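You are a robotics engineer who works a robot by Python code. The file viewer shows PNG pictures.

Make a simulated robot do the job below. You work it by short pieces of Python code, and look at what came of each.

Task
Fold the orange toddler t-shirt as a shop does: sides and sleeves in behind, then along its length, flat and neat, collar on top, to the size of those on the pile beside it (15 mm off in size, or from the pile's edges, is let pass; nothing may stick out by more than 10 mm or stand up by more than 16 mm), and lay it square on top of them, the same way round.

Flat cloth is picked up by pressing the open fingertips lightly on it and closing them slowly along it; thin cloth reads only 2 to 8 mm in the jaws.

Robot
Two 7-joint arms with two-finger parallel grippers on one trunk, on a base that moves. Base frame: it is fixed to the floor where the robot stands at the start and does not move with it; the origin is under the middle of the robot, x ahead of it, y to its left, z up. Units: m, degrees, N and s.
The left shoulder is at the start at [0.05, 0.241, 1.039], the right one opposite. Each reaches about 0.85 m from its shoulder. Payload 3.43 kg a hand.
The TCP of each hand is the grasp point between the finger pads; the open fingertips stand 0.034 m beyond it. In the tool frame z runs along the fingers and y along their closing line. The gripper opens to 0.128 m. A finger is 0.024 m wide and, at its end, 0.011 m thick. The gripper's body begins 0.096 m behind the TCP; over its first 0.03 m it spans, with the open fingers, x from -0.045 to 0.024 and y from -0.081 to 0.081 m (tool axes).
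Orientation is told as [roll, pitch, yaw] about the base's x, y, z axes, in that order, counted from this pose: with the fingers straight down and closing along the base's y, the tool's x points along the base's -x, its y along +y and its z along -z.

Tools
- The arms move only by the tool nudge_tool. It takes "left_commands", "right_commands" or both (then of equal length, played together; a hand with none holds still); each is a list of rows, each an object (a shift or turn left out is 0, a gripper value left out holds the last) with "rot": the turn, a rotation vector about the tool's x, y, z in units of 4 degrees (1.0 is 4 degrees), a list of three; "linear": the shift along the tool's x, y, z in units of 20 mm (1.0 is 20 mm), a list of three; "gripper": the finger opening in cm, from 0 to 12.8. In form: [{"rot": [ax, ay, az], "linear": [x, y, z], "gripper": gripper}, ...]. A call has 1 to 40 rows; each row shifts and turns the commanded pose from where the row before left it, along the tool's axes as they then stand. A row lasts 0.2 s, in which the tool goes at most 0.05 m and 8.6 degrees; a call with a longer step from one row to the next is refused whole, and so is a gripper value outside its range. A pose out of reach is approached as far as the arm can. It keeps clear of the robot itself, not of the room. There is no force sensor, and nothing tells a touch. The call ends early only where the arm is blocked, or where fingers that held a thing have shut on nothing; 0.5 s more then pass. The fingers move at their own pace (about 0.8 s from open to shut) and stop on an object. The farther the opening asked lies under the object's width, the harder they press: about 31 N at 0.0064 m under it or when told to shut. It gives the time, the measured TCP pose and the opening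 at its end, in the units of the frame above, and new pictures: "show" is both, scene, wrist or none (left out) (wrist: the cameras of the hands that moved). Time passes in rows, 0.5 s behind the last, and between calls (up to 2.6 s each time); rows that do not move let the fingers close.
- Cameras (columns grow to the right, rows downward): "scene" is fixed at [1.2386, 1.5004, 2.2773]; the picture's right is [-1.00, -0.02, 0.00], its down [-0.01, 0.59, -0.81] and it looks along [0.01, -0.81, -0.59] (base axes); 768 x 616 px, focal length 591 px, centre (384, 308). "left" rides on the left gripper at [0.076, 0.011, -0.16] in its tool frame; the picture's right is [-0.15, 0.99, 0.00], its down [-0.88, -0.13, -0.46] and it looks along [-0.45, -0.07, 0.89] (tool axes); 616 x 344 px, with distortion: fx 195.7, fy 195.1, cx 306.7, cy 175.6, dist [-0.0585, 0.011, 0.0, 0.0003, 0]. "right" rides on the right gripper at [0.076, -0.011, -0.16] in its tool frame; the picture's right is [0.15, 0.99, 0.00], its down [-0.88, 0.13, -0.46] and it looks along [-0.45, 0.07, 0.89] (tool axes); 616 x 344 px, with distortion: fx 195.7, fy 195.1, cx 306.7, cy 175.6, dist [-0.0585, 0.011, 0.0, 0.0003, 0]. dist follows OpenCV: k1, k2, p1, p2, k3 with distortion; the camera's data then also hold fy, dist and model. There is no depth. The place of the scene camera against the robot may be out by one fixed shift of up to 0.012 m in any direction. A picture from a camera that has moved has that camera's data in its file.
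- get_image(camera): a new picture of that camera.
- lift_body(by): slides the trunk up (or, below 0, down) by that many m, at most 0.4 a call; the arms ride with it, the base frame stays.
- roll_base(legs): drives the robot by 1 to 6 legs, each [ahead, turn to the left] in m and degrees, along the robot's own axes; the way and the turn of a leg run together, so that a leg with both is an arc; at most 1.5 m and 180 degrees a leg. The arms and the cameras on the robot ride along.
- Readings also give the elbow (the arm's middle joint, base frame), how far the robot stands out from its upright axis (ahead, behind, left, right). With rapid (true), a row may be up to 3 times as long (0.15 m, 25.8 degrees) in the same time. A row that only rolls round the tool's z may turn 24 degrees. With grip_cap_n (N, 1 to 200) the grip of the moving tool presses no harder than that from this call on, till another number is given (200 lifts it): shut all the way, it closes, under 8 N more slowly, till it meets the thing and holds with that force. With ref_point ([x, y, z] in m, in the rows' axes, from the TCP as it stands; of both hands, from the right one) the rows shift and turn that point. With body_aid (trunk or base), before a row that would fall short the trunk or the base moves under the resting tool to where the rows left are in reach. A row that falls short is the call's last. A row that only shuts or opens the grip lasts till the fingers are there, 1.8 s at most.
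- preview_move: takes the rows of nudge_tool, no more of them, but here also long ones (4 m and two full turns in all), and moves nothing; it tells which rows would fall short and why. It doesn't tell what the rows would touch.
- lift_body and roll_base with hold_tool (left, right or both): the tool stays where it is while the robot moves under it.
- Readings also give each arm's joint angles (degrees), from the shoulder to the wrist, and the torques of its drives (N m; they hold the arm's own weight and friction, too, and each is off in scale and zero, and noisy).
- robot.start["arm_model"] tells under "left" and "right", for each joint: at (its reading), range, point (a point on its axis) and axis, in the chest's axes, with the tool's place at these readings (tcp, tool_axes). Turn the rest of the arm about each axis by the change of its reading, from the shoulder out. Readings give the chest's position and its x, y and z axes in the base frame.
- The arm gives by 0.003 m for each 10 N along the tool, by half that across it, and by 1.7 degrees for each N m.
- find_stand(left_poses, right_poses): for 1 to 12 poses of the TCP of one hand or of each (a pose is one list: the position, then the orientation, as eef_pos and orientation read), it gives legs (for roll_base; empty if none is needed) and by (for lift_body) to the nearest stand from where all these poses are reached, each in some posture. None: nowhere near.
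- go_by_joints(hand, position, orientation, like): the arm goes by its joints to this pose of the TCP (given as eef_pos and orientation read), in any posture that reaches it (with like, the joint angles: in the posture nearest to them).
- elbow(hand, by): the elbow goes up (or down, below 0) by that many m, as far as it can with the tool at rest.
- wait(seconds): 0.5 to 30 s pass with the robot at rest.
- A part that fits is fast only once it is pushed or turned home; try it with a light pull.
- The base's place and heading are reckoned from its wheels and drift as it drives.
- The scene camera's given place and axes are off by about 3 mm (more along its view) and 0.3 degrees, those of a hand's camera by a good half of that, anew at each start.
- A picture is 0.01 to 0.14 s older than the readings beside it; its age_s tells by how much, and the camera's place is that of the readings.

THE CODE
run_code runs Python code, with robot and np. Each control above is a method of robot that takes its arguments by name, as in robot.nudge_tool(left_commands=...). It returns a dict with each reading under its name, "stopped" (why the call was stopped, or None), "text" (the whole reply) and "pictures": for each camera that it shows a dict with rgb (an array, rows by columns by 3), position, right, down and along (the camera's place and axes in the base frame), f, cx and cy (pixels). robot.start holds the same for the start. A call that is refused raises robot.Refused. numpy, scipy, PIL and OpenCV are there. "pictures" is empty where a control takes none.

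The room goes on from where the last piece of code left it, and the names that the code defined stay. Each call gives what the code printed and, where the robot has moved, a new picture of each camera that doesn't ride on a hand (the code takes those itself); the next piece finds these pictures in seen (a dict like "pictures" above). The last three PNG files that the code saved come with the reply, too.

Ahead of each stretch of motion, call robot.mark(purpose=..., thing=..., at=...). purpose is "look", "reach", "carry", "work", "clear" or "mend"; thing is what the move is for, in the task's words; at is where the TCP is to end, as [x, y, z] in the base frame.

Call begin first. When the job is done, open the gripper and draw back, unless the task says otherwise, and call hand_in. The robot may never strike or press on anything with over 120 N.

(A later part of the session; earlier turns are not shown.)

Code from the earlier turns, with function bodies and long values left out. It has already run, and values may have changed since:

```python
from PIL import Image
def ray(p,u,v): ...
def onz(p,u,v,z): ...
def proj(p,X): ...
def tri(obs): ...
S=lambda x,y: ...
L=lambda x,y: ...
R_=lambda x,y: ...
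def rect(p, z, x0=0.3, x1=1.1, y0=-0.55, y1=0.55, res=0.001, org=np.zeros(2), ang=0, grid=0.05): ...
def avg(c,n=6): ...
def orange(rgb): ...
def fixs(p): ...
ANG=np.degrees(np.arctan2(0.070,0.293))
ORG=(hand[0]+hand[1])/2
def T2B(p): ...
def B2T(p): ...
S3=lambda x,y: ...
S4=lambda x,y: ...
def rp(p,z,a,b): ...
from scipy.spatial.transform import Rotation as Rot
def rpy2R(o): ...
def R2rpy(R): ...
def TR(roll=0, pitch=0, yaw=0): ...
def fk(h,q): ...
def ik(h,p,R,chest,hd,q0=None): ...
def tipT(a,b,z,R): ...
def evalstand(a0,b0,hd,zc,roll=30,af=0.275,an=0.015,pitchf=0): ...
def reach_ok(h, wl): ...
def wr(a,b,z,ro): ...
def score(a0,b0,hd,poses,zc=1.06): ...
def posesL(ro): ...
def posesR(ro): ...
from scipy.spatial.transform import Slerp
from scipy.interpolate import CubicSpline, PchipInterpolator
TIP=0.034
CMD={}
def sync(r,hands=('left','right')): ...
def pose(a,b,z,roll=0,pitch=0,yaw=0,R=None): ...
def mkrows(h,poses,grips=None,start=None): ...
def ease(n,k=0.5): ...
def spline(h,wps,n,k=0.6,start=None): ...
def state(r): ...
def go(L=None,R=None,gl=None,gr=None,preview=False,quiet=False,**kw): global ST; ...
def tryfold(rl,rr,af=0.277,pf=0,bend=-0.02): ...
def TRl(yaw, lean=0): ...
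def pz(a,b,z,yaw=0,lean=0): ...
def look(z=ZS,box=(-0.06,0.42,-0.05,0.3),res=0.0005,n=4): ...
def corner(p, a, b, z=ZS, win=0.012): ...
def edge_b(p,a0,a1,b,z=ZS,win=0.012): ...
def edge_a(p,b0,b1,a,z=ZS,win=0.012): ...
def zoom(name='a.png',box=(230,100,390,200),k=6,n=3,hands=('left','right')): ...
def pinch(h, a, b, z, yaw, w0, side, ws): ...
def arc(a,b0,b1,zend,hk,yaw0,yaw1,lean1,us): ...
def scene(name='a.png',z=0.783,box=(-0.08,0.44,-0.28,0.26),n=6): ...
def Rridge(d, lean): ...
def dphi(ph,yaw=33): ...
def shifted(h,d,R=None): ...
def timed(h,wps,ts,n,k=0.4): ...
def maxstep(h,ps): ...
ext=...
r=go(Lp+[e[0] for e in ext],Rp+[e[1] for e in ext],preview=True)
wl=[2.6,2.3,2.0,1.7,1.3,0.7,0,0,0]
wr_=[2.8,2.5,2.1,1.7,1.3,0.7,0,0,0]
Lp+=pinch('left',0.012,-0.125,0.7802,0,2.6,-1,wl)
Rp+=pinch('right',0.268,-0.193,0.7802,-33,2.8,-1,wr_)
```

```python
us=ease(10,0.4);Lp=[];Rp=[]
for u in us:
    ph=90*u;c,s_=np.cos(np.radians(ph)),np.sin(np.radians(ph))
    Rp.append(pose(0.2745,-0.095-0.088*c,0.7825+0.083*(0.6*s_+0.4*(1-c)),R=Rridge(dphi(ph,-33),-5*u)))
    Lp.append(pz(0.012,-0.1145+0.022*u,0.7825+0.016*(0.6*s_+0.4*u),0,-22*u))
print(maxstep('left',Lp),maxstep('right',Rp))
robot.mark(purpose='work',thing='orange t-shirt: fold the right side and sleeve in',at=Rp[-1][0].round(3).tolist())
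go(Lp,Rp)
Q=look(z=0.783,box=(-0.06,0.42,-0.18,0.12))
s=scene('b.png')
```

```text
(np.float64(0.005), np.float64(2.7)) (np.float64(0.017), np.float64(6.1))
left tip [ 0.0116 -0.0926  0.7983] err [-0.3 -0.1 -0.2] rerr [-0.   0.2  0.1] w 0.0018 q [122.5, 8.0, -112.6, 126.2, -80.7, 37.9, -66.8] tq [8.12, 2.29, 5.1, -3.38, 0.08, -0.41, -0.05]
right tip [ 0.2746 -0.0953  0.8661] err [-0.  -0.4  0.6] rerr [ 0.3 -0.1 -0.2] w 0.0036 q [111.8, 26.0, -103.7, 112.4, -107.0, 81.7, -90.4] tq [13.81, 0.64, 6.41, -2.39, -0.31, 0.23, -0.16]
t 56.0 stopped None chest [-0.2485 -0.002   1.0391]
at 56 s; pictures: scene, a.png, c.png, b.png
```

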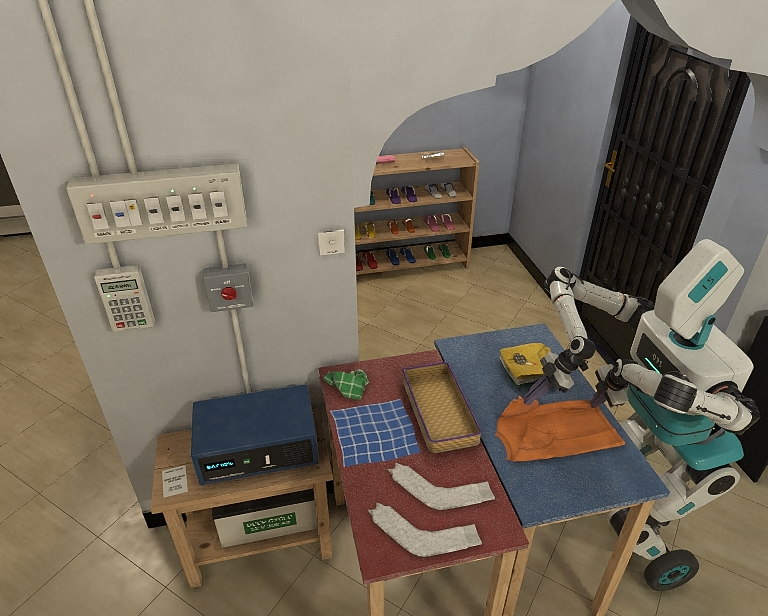

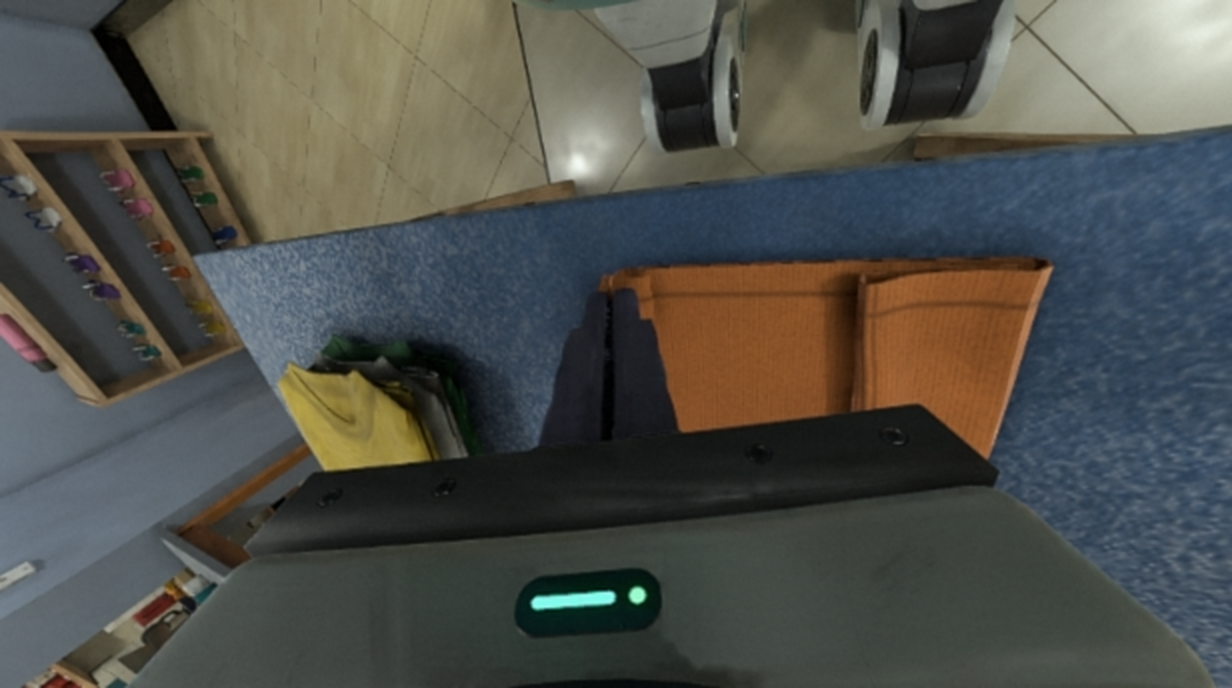

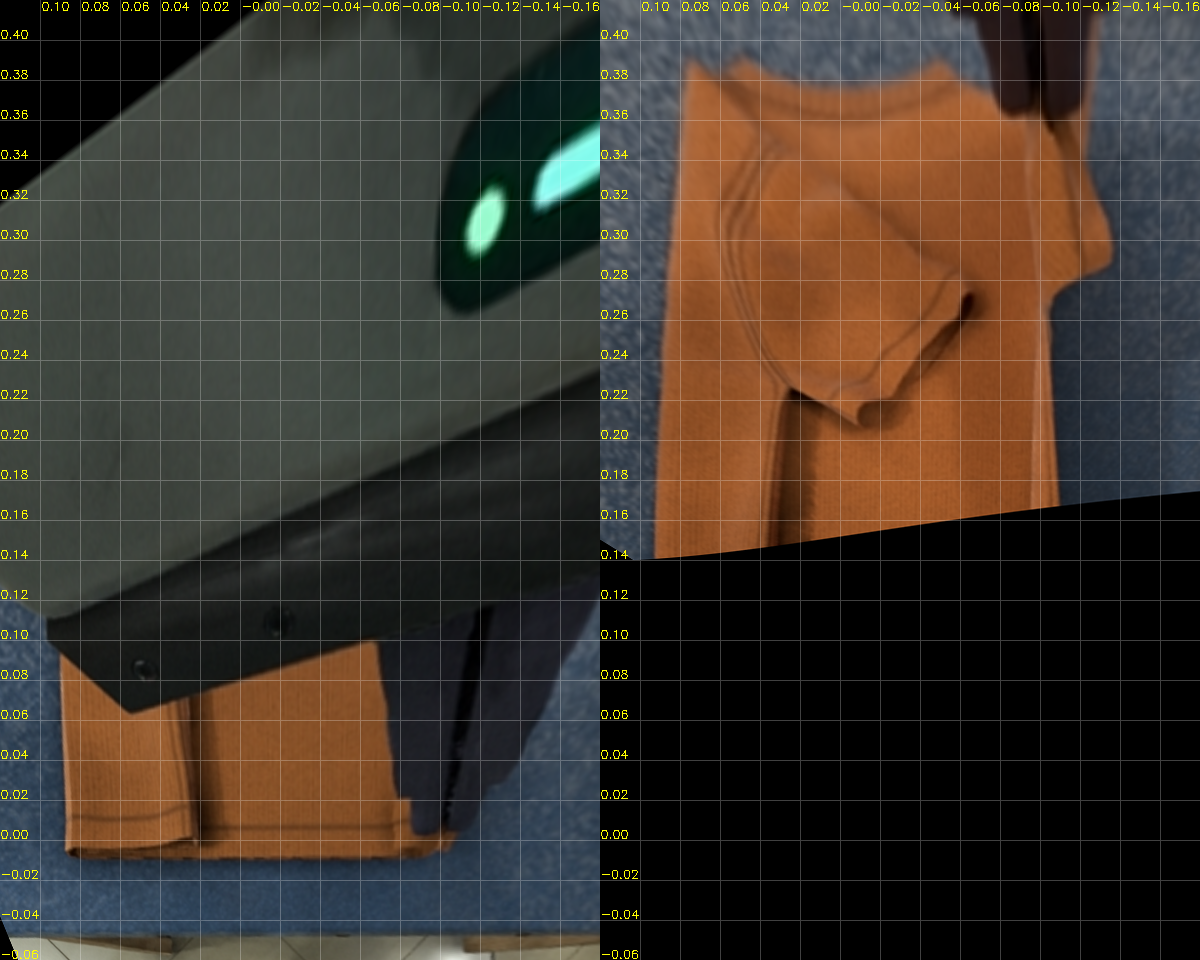

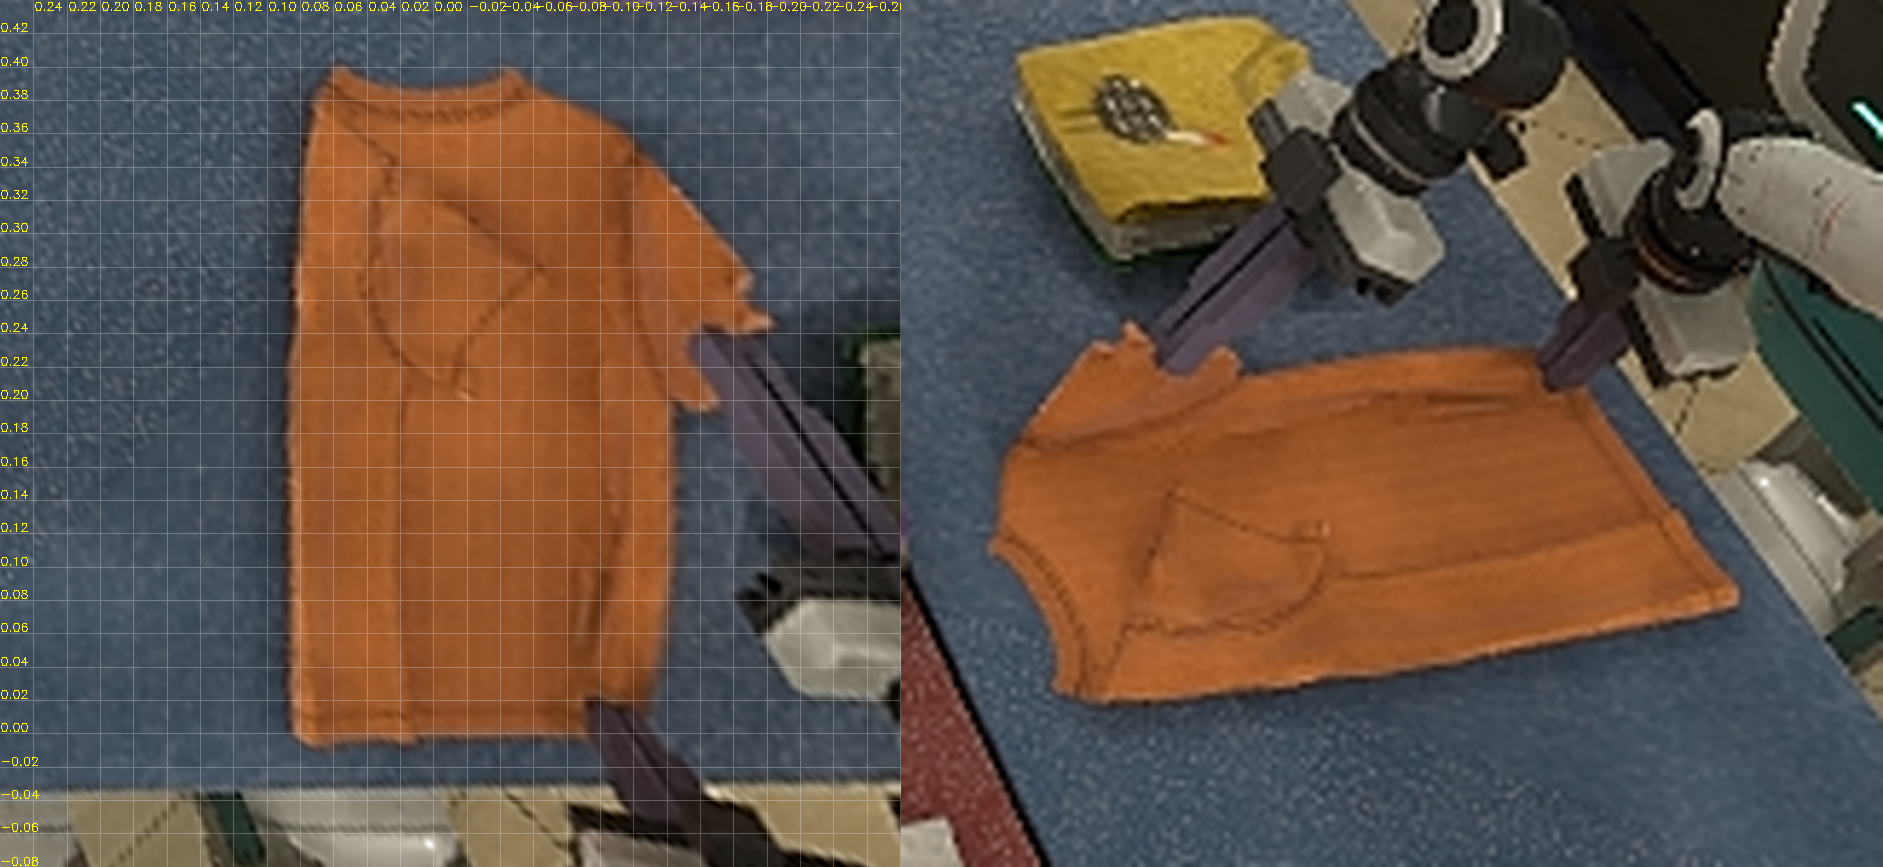

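```python
us=ease(10,0.5);Lp=[];Rp=[]
for u in us:
    ph=90+90*u;c,s_=np.cos(np.radians(ph)),np.sin(np.radians(ph))
    Rp.append(pose(0.2745+0.003*u,-0.095-0.080*c,0.800+0.0655*s_,R=Rridge(dphi(ph,-33),-5-23*u)))
    Lp.append(pz(0.012,-0.0925+0.0175*u,0.7985+0.006*np.sin(np.pi*u)-0.001*u,0,-22-23*u))
r=go(Lp,Rp,preview=True)
if 'every row' in r['text']:
    robot.mark(purpose='work',thing='orange t-shirt: fold the right side and sleeve in',at=Rp[-1][0].round(3).tolist())
    go(Lp,Rp)
    Q=look(z=0.785,box=(-0.06,0.42,-0.18,0.12))
    s=scene('b.png')
```

```text
every row is in reach
left tip [ 0.0123 -0.0753  0.7975] err [ 0.4 -0.4  0.2] rerr [ 0.3 -0.  -0.2] w 0.0018 q [108.9, 30.5, -120.2, 139.3, -122.9, 23.6, -52.6] tq [8.82, -1.01, 4.86, -1.17, -0.06, -0.64, 0.04]
right tip [ 0.2779 -0.0153  0.8002] err [ 0.3 -0.3  0.2] rerr [ 0.1 -0.2 -0. ] w 0.0034 q [103.3, -8.4, -109.0, 68.2, -91.2, 94.2, -139.5] tq [15.17, 1.94, 5.11, -2.55, -0.12, 0.59, -0.25]
t 58.6 stopped None chest [-0.2487 -0.0021  1.0399]
at 59 s; pictures: scene, a.png, c.png, b.png
```

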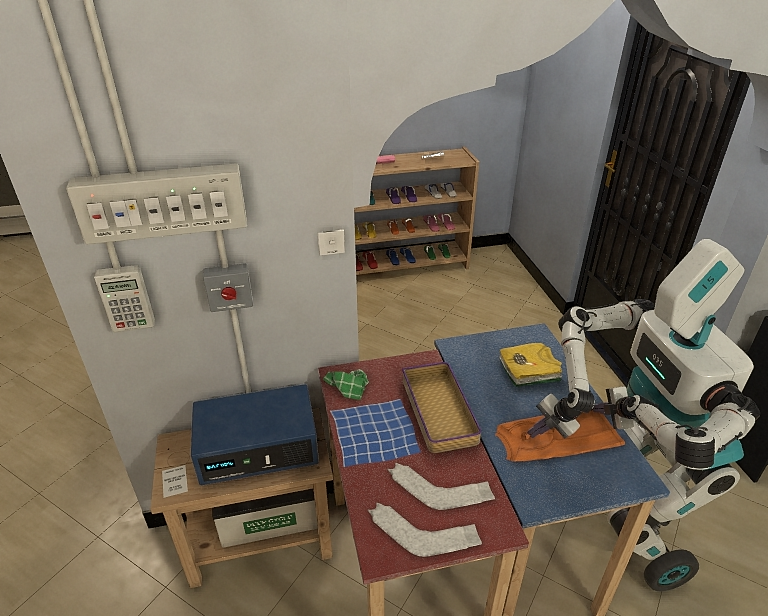

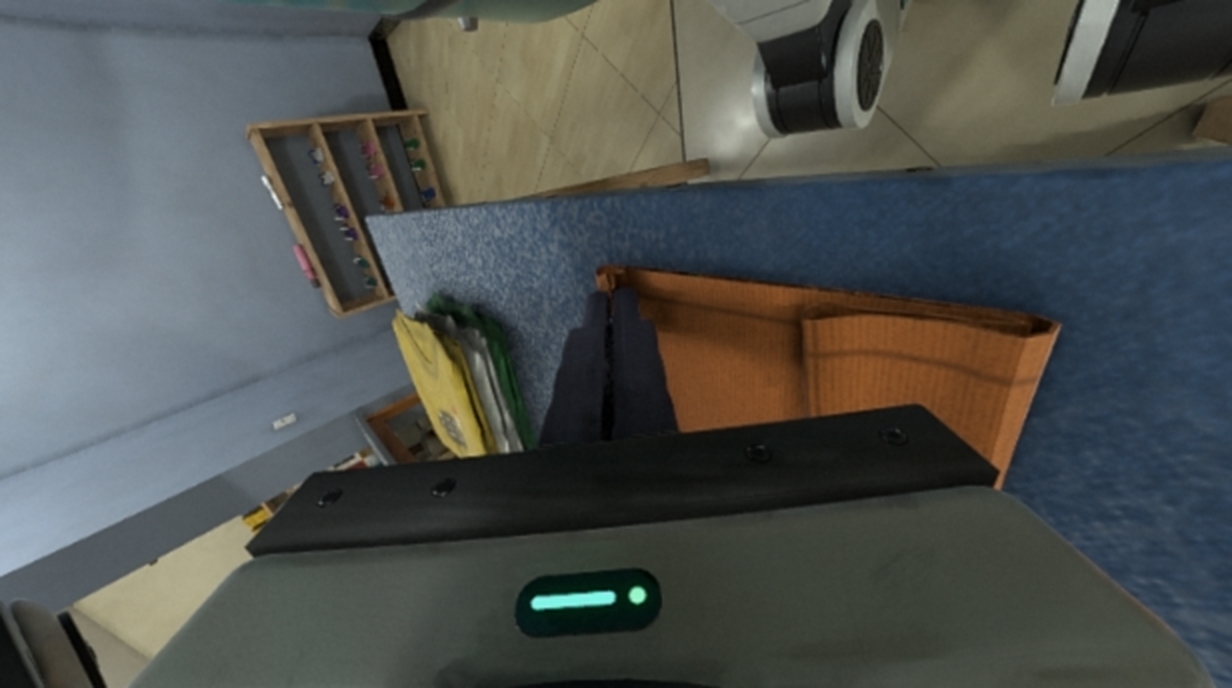

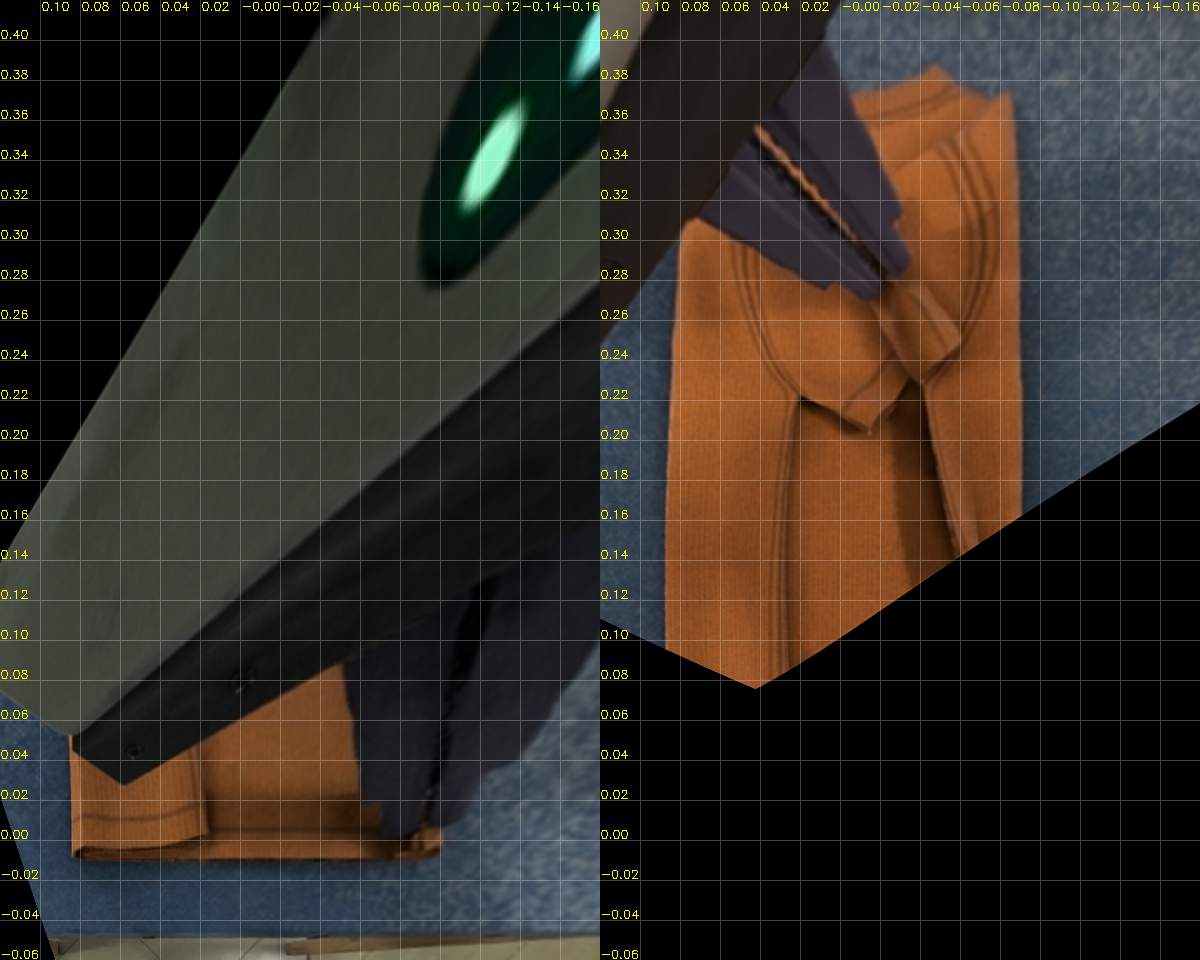

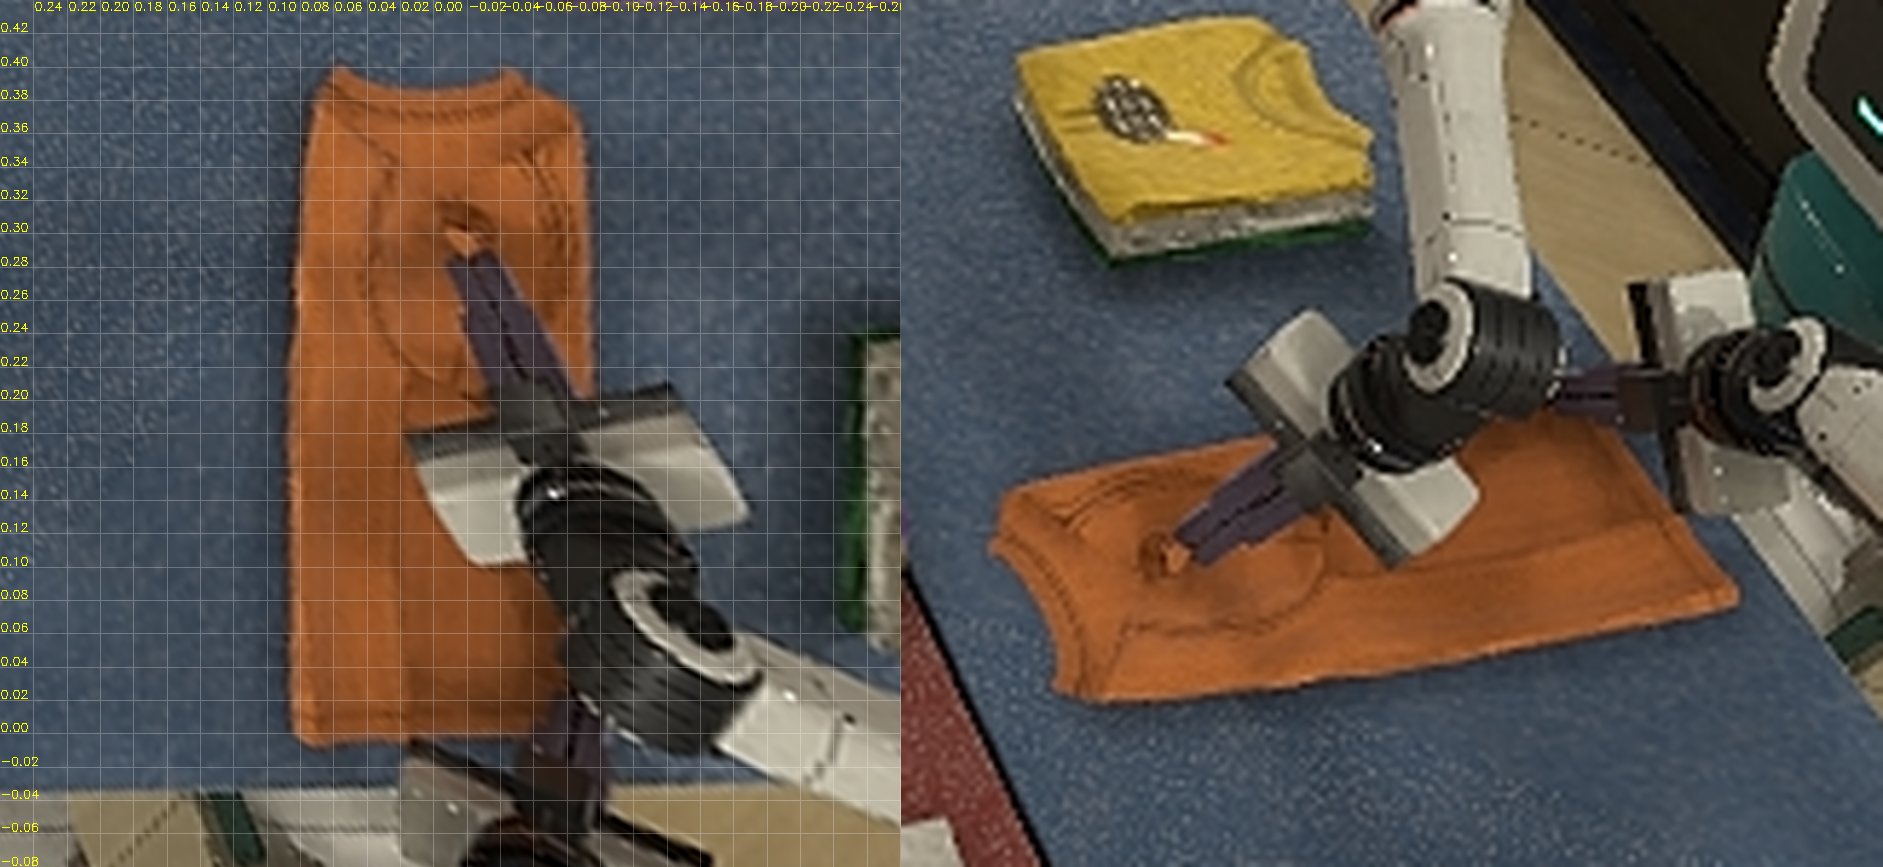

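```python
Rp=spline('right',[shifted('right',[-0.002,0.003,0.006]),shifted('right',[-0.005,0.008,0.009])],5)
Lp=spline('left',[shifted('left',[0,0.002,0.007]),shifted('left',[0,0.007,0.010])],5)
g=[1.2,2.0,2.8,3.2,3.2]
robot.mark(purpose='clear',thing='orange t-shirt',at=Rp[-1][0].round(3).tolist())
go(Lp,Rp,g,g)
Q=zoom('a.png',(220,70,400,190),5)
```

```text
left tip [ 0.0122 -0.0681  0.8071] err [ 0.3 -0.1 -0.4] rerr [-0.1 -0.  -0.2] w 0.0317 q [111.8, 32.3, -121.3, 140.5, -119.9, 21.7, -54.6] tq [8.66, -0.56, 4.47, -1.66, 0.01, -0.77, -0.04]
right tip [ 0.2729 -0.007   0.8087] err [ 0.3  0.  -0.3] rerr [ 0.  -0.1 -0. ] w 0.0315 q [104.0, -9.5, -108.2, 67.6, -90.5, 95.3, -139.2] tq [15.51, 2.29, 4.74, -2.32, -0.19, 0.51, -0.17]
t 59.9 stopped None chest [-0.2486 -0.0021  1.0399]
at 60 s; pictures: scene, a.png
```

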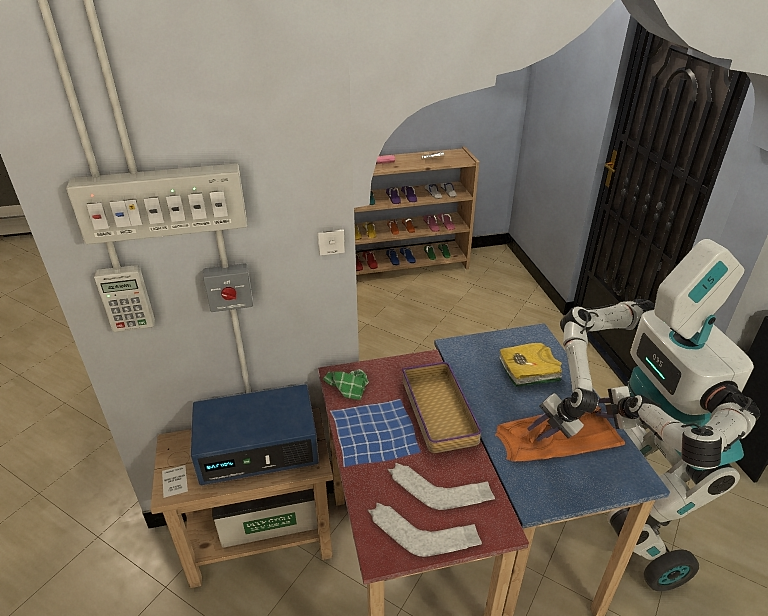

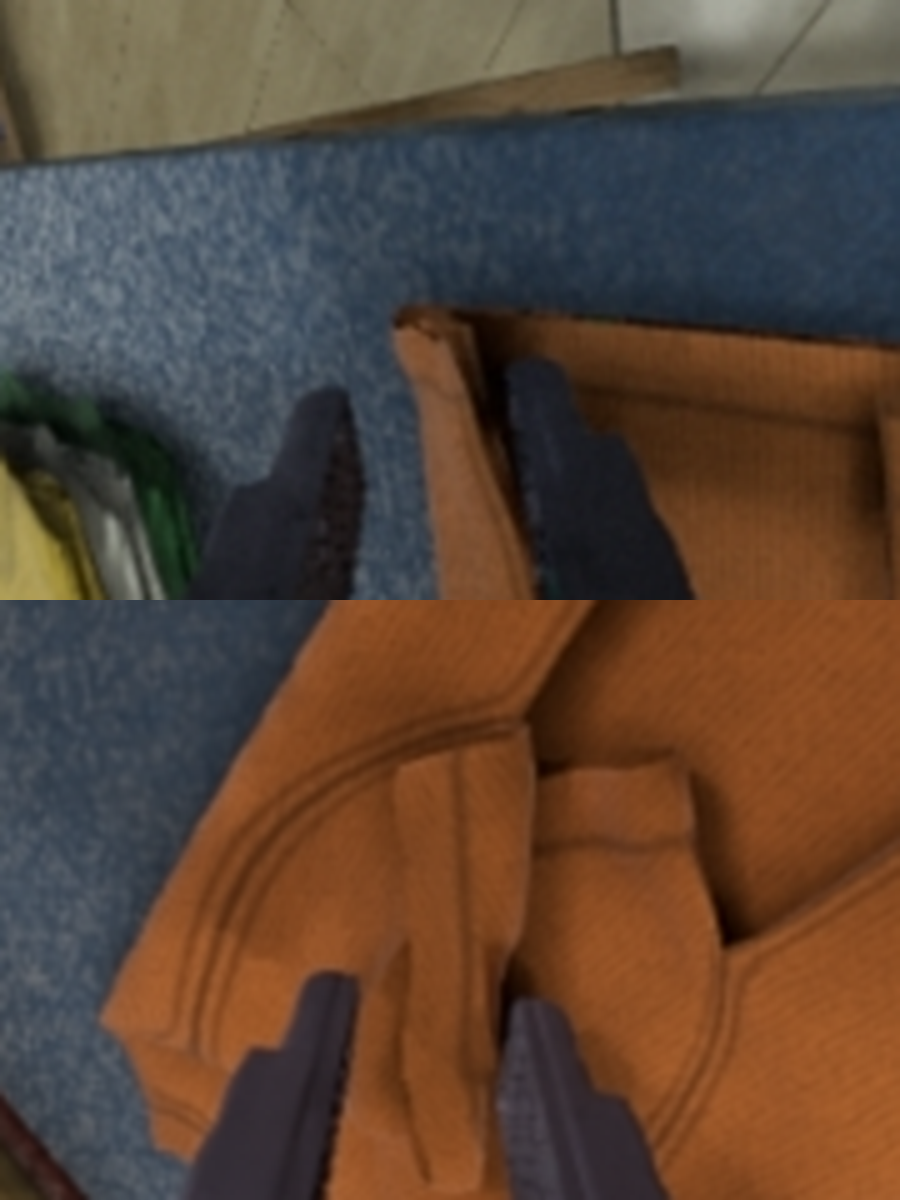

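```python
Rp=spline('right',[pz(0.272,-0.005,0.798,33,-8),pz(0.262,0.011,0.7945,33,0),pz(0.238,0.048,0.7945,33,0),pz(0.228,0.058,0.835,30,0)],14,0.3)
Lp=spline('left',[pz(0.013,-0.066,0.798,0,-15),pz(0.014,-0.054,0.7925,0,-3),pz(0.014,-0.014,0.791,0,0),pz(0.014,-0.004,0.835,0,0)],14,0.3)
r=go(Lp,Rp,preview=True)
if 'every row' in r['text']:
    robot.mark(purpose='work',thing='orange t-shirt: smooth the right flap',at=Rp[-1][0].round(3).tolist())
    go(Lp,Rp)
    Q=look(z=0.785,box=(-0.06,0.42,-0.14,0.14))
    s=scene('a.png')
```

```text
every row is in reach
left tip [ 0.014  -0.0037  0.8358] err [-0.1  0.3  0.8] rerr [ 0.1 -0.1 -0.1] w 0.0317 q [132.8, 7.8, -109.8, 122.5, -56.4, 60.3, -82.1] tq [7.32, 1.94, 3.74, -4.5, -0.01, -0.12, 0.05]
right tip [0.2288 0.0578 0.8348] err [ 0.7 -0.2 -0.2] rerr [ 0.1 -0.2 -0. ] w 0.0315 q [102.1, -1.7, -95.2, 68.4, -76.9, 89.3, -140.8] tq [15.45, 1.53, 5.66, -1.65, 0.17, 0.16, -0.08]
t 63.2 stopped None chest [-0.2487 -0.002   1.0401]
at 63 s; pictures: scene, b.png, c.png, a.png
```

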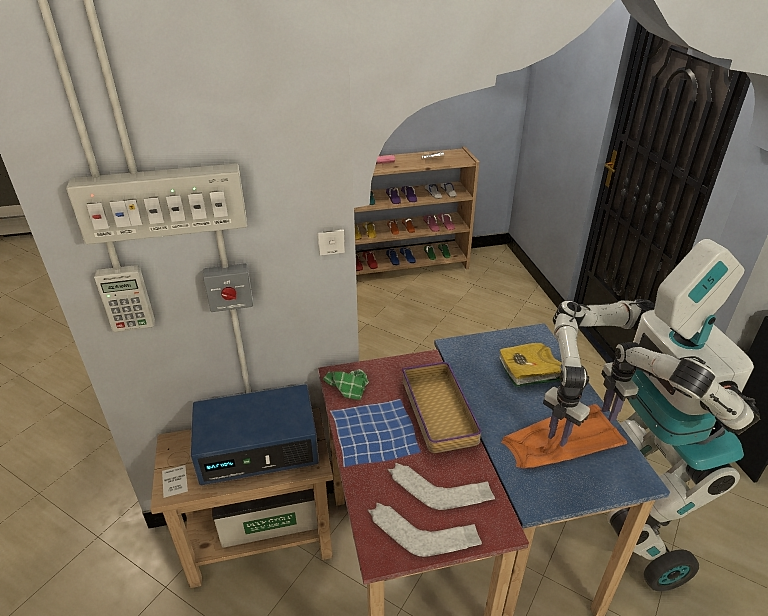

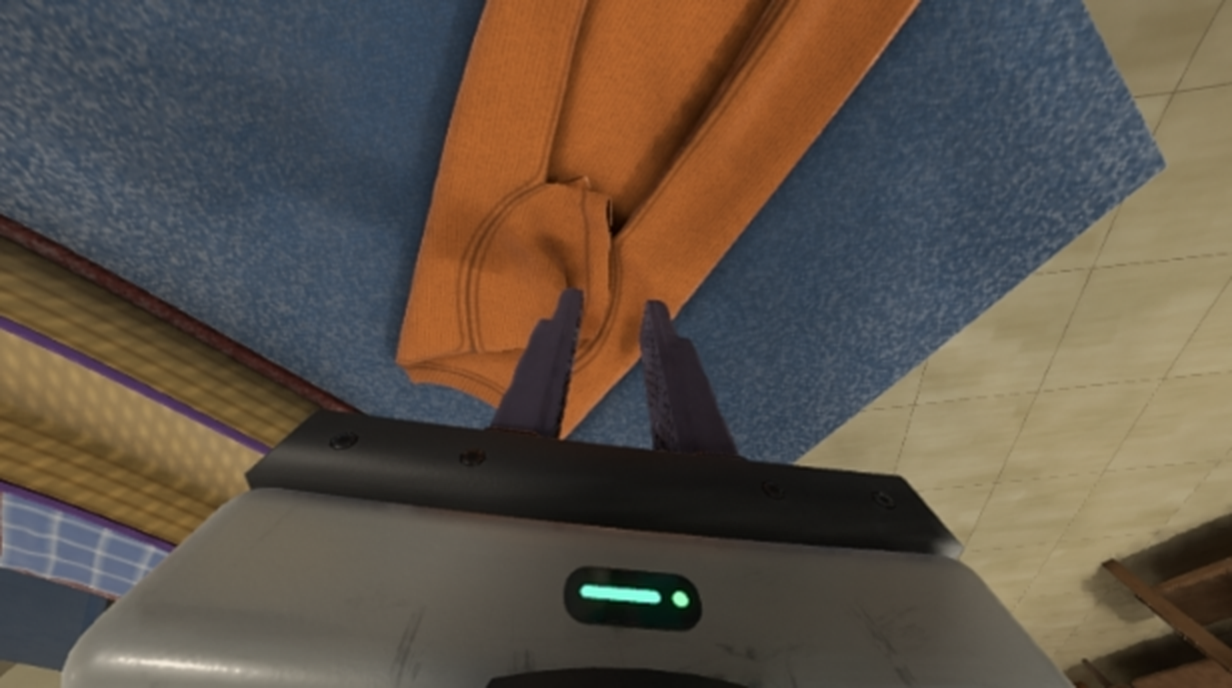

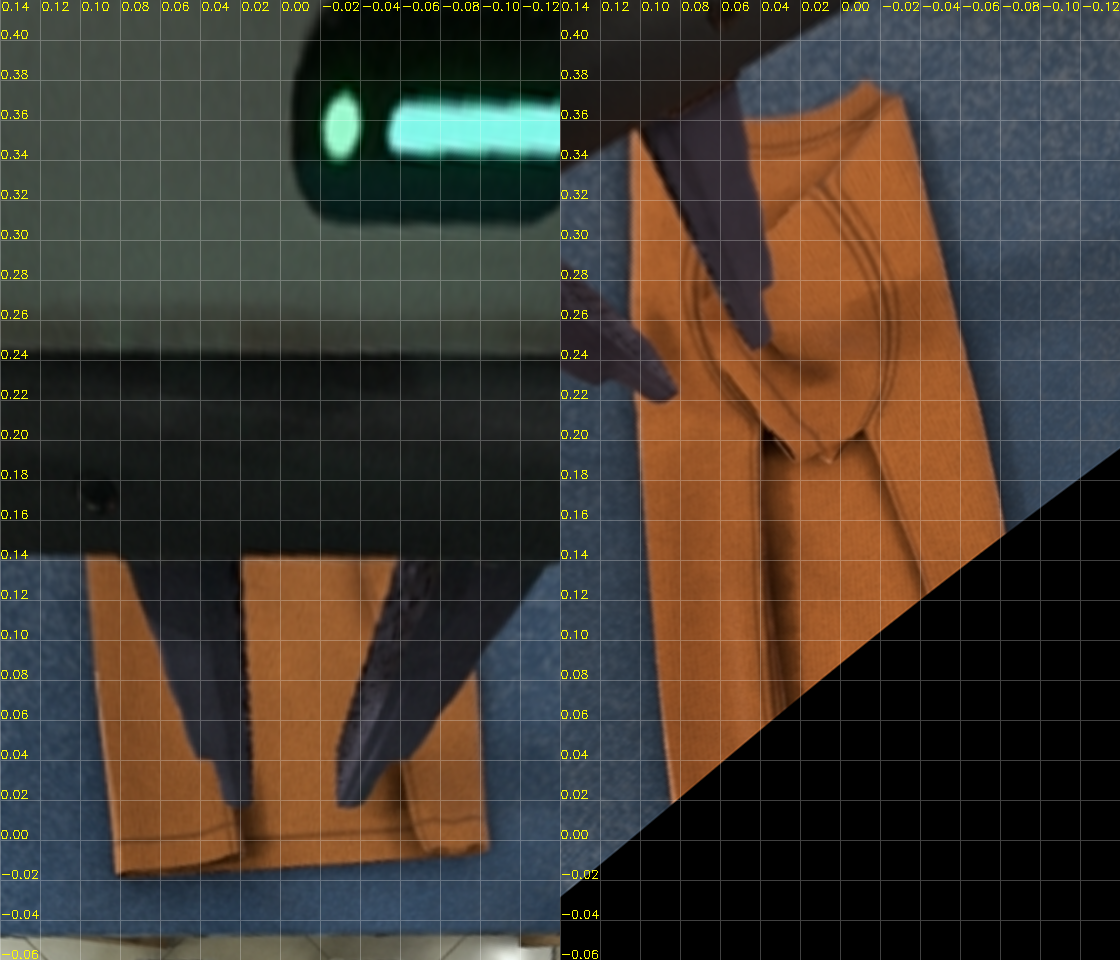

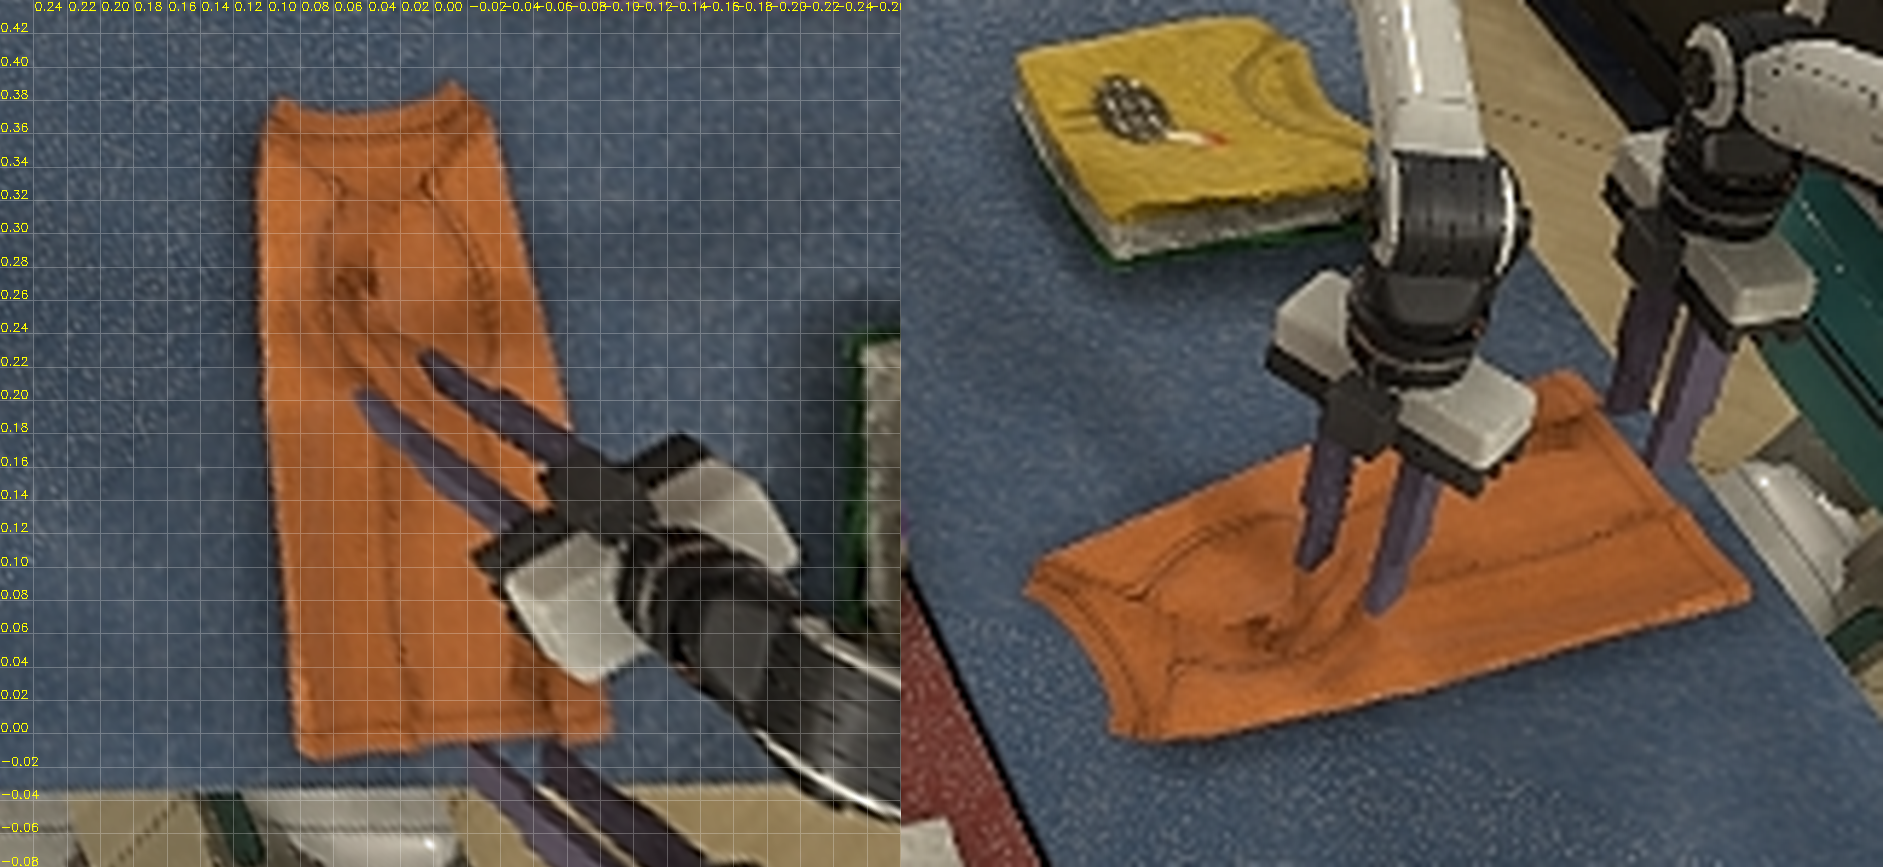

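```python
Q=zoom('a.png',(180,40,400,230),5,n=8,hands=('right',))
pr=Q['right']
Image.fromarray(rect(pr,0.79,0.12,0.40,-0.10,0.13,0.00025,ORG,ANG,0.02)).save('b.png')
s=fixs(avg('scene',12))
Image.fromarray(rect(s,0.79,0.12,0.40,-0.10,0.13,0.00025,ORG,ANG,0.02)).save('c.png')
print(B2T(pr['position']),B2T(s['position']))
```

```text
[0.1687 0.0103 1.0271] [1.0489 1.1923 2.2773]
at 63 s; pictures: a.png, b.png, c.png
```

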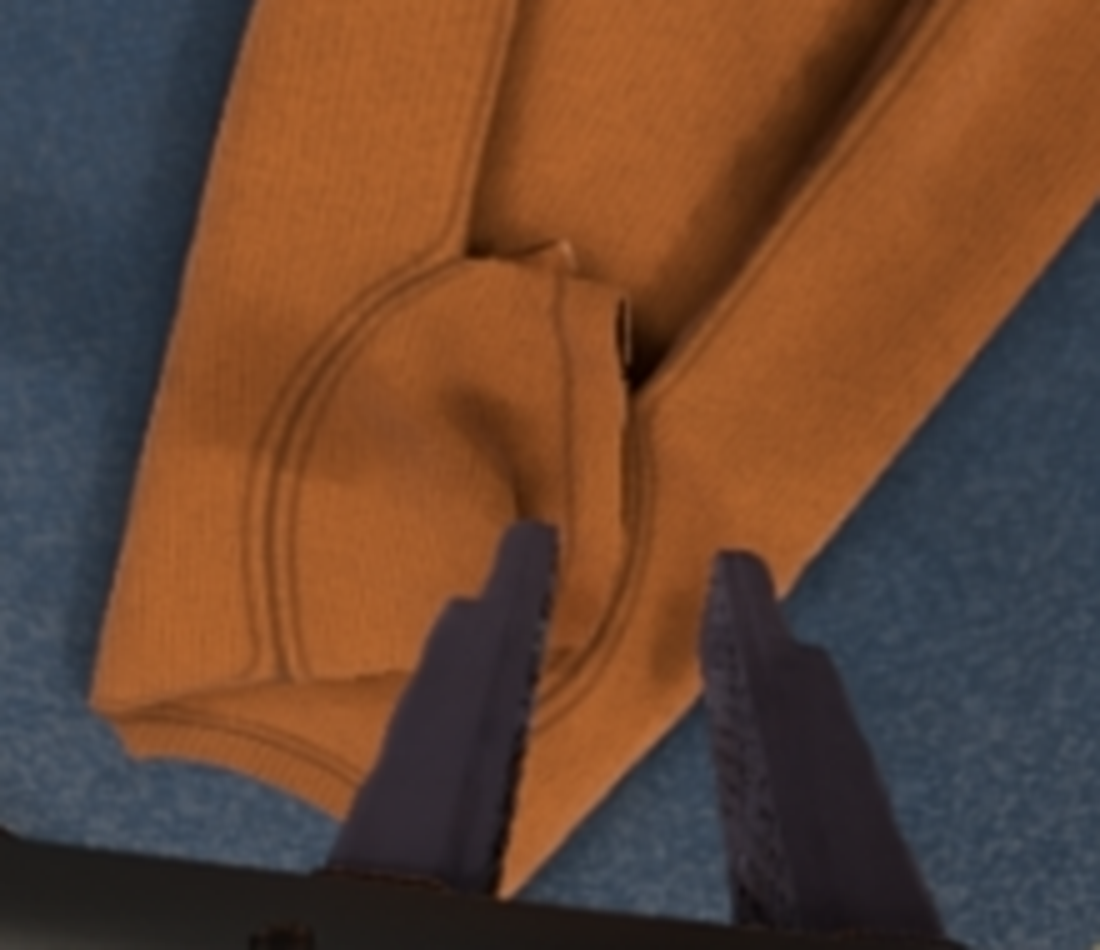

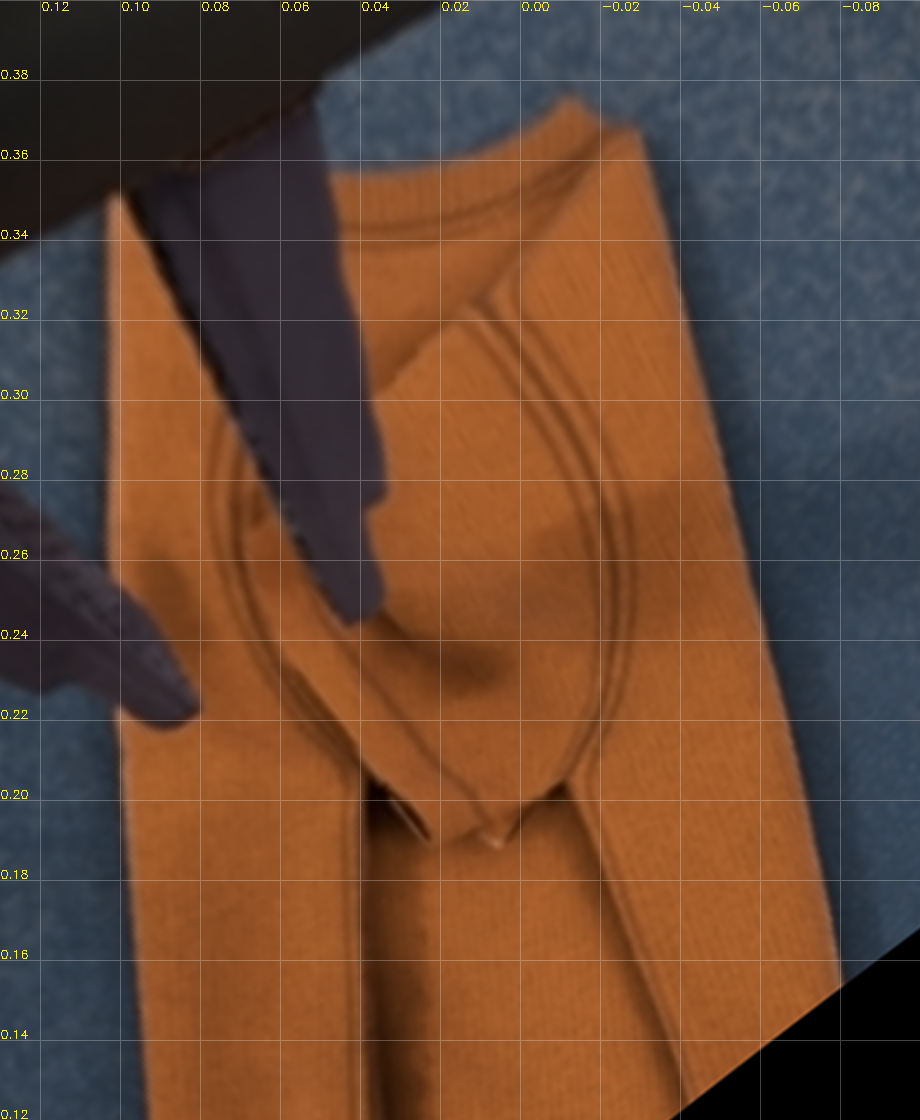

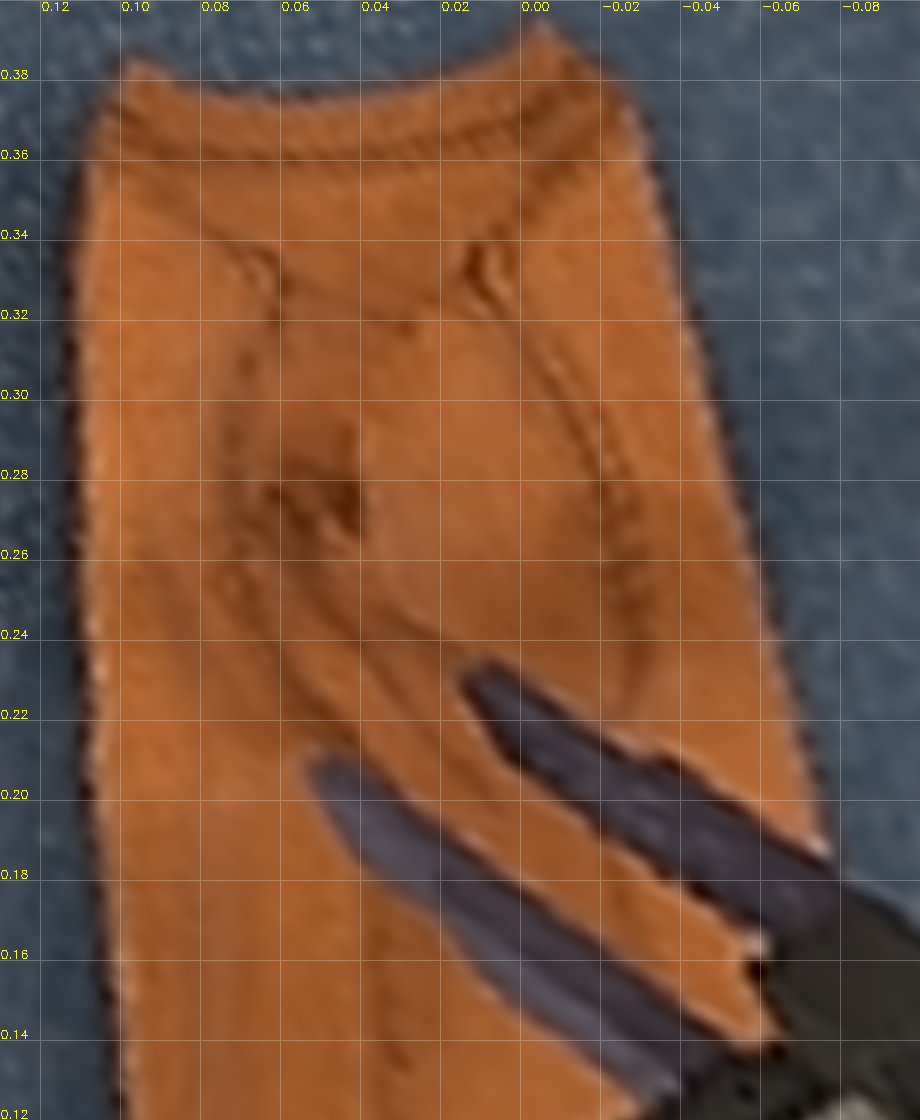

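```python
Rp=spline('right',[pz(0.2435,0.037,0.808,33),pz(0.2435,0.036,0.7875,33)],6)
robot.mark(purpose='mend',thing='orange t-shirt: right sleeve pulled too far in',at=Rp[-1][0].round(3).tolist())
go(None,Rp,None,[2.8]*6)
Q=zoom('a.png',(220,70,400,190),5,hands=('right',))
```

```text
left tip [ 0.014  -0.004   0.8352] err [-0.1 -0.1  0.2] rerr [ 0.1 -0.1 -0.1] w 0.0317 q [132.7, 7.7, -109.8, 122.4, -56.4, 60.2, -82.0] tq [7.71, 2.16, 3.94, -4.14, 0.07, -0.08, -0.01]
right tip [0.2442 0.0356 0.7884] err [ 0.6 -0.5  0.9] rerr [ 0.1 -0.1 -0.1] w 0.0276 q [97.5, 1.4, -97.8, 69.5, -80.4, 85.5, -146.0] tq [15.09, 1.07, 5.13, -1.07, 0.05, 0.1, -0.13]
t 64.6 stopped None chest [-0.2488 -0.002   1.0401]
at 65 s; pictures: scene, a.png
```

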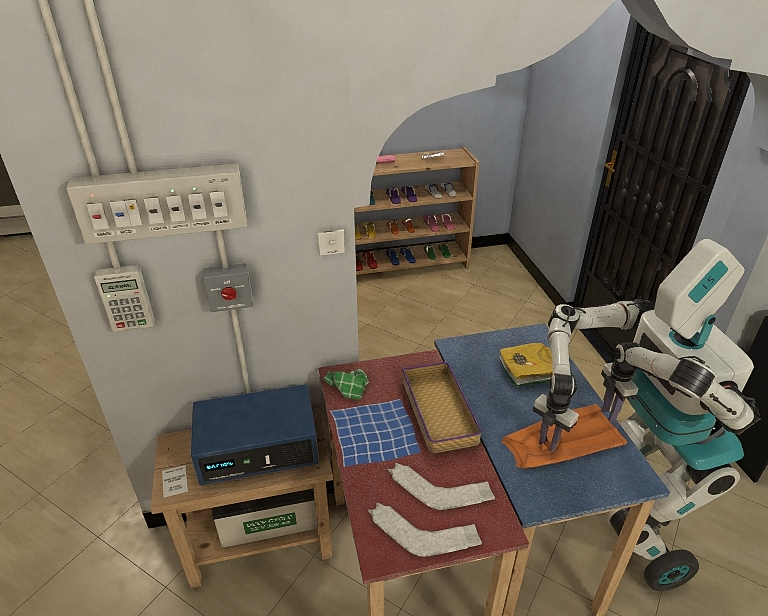

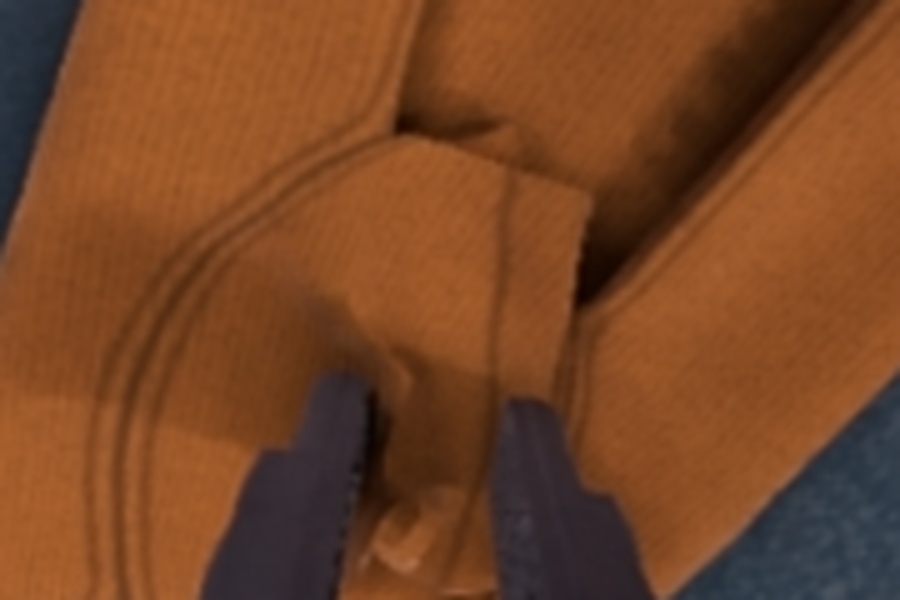

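```python
ws=[2.5,2.1,1.7,1.3,0.7,0,0,0]
Rp=pinch('right',0.2435,0.036,0.7878,33,2.8,1,ws)
go(None,Rp,None,ws)
Q=zoom('a.png',(200,50,420,200),5,hands=('right',))
s=scene('b.png')
```

```text
left tip [ 0.014  -0.004   0.8352] err [-0.1 -0.1  0.2] rerr [ 0.1 -0.1 -0.1] w 0.0317 q [132.7, 7.7, -109.8, 122.4, -56.4, 60.3, -82.0] tq [7.76, 2.51, 4.07, -4.16, 0.09, -0.04, 0.01]
right tip [0.2503 0.0258 0.7886] err [ 0.2 -0.3  0.8] rerr [ 0.2 -0.1 -0. ] w 0.0042 q [97.4, 2.7, -97.8, 69.6, -80.5, 85.5, -147.2] tq [15.89, 1.37, 5.47, -1.4, 0.09, 0.25, -0.12]
t 66.6 stopped None chest [-0.2488 -0.002   1.04  ]
at 68 s; pictures: scene, a.png, b.png
```

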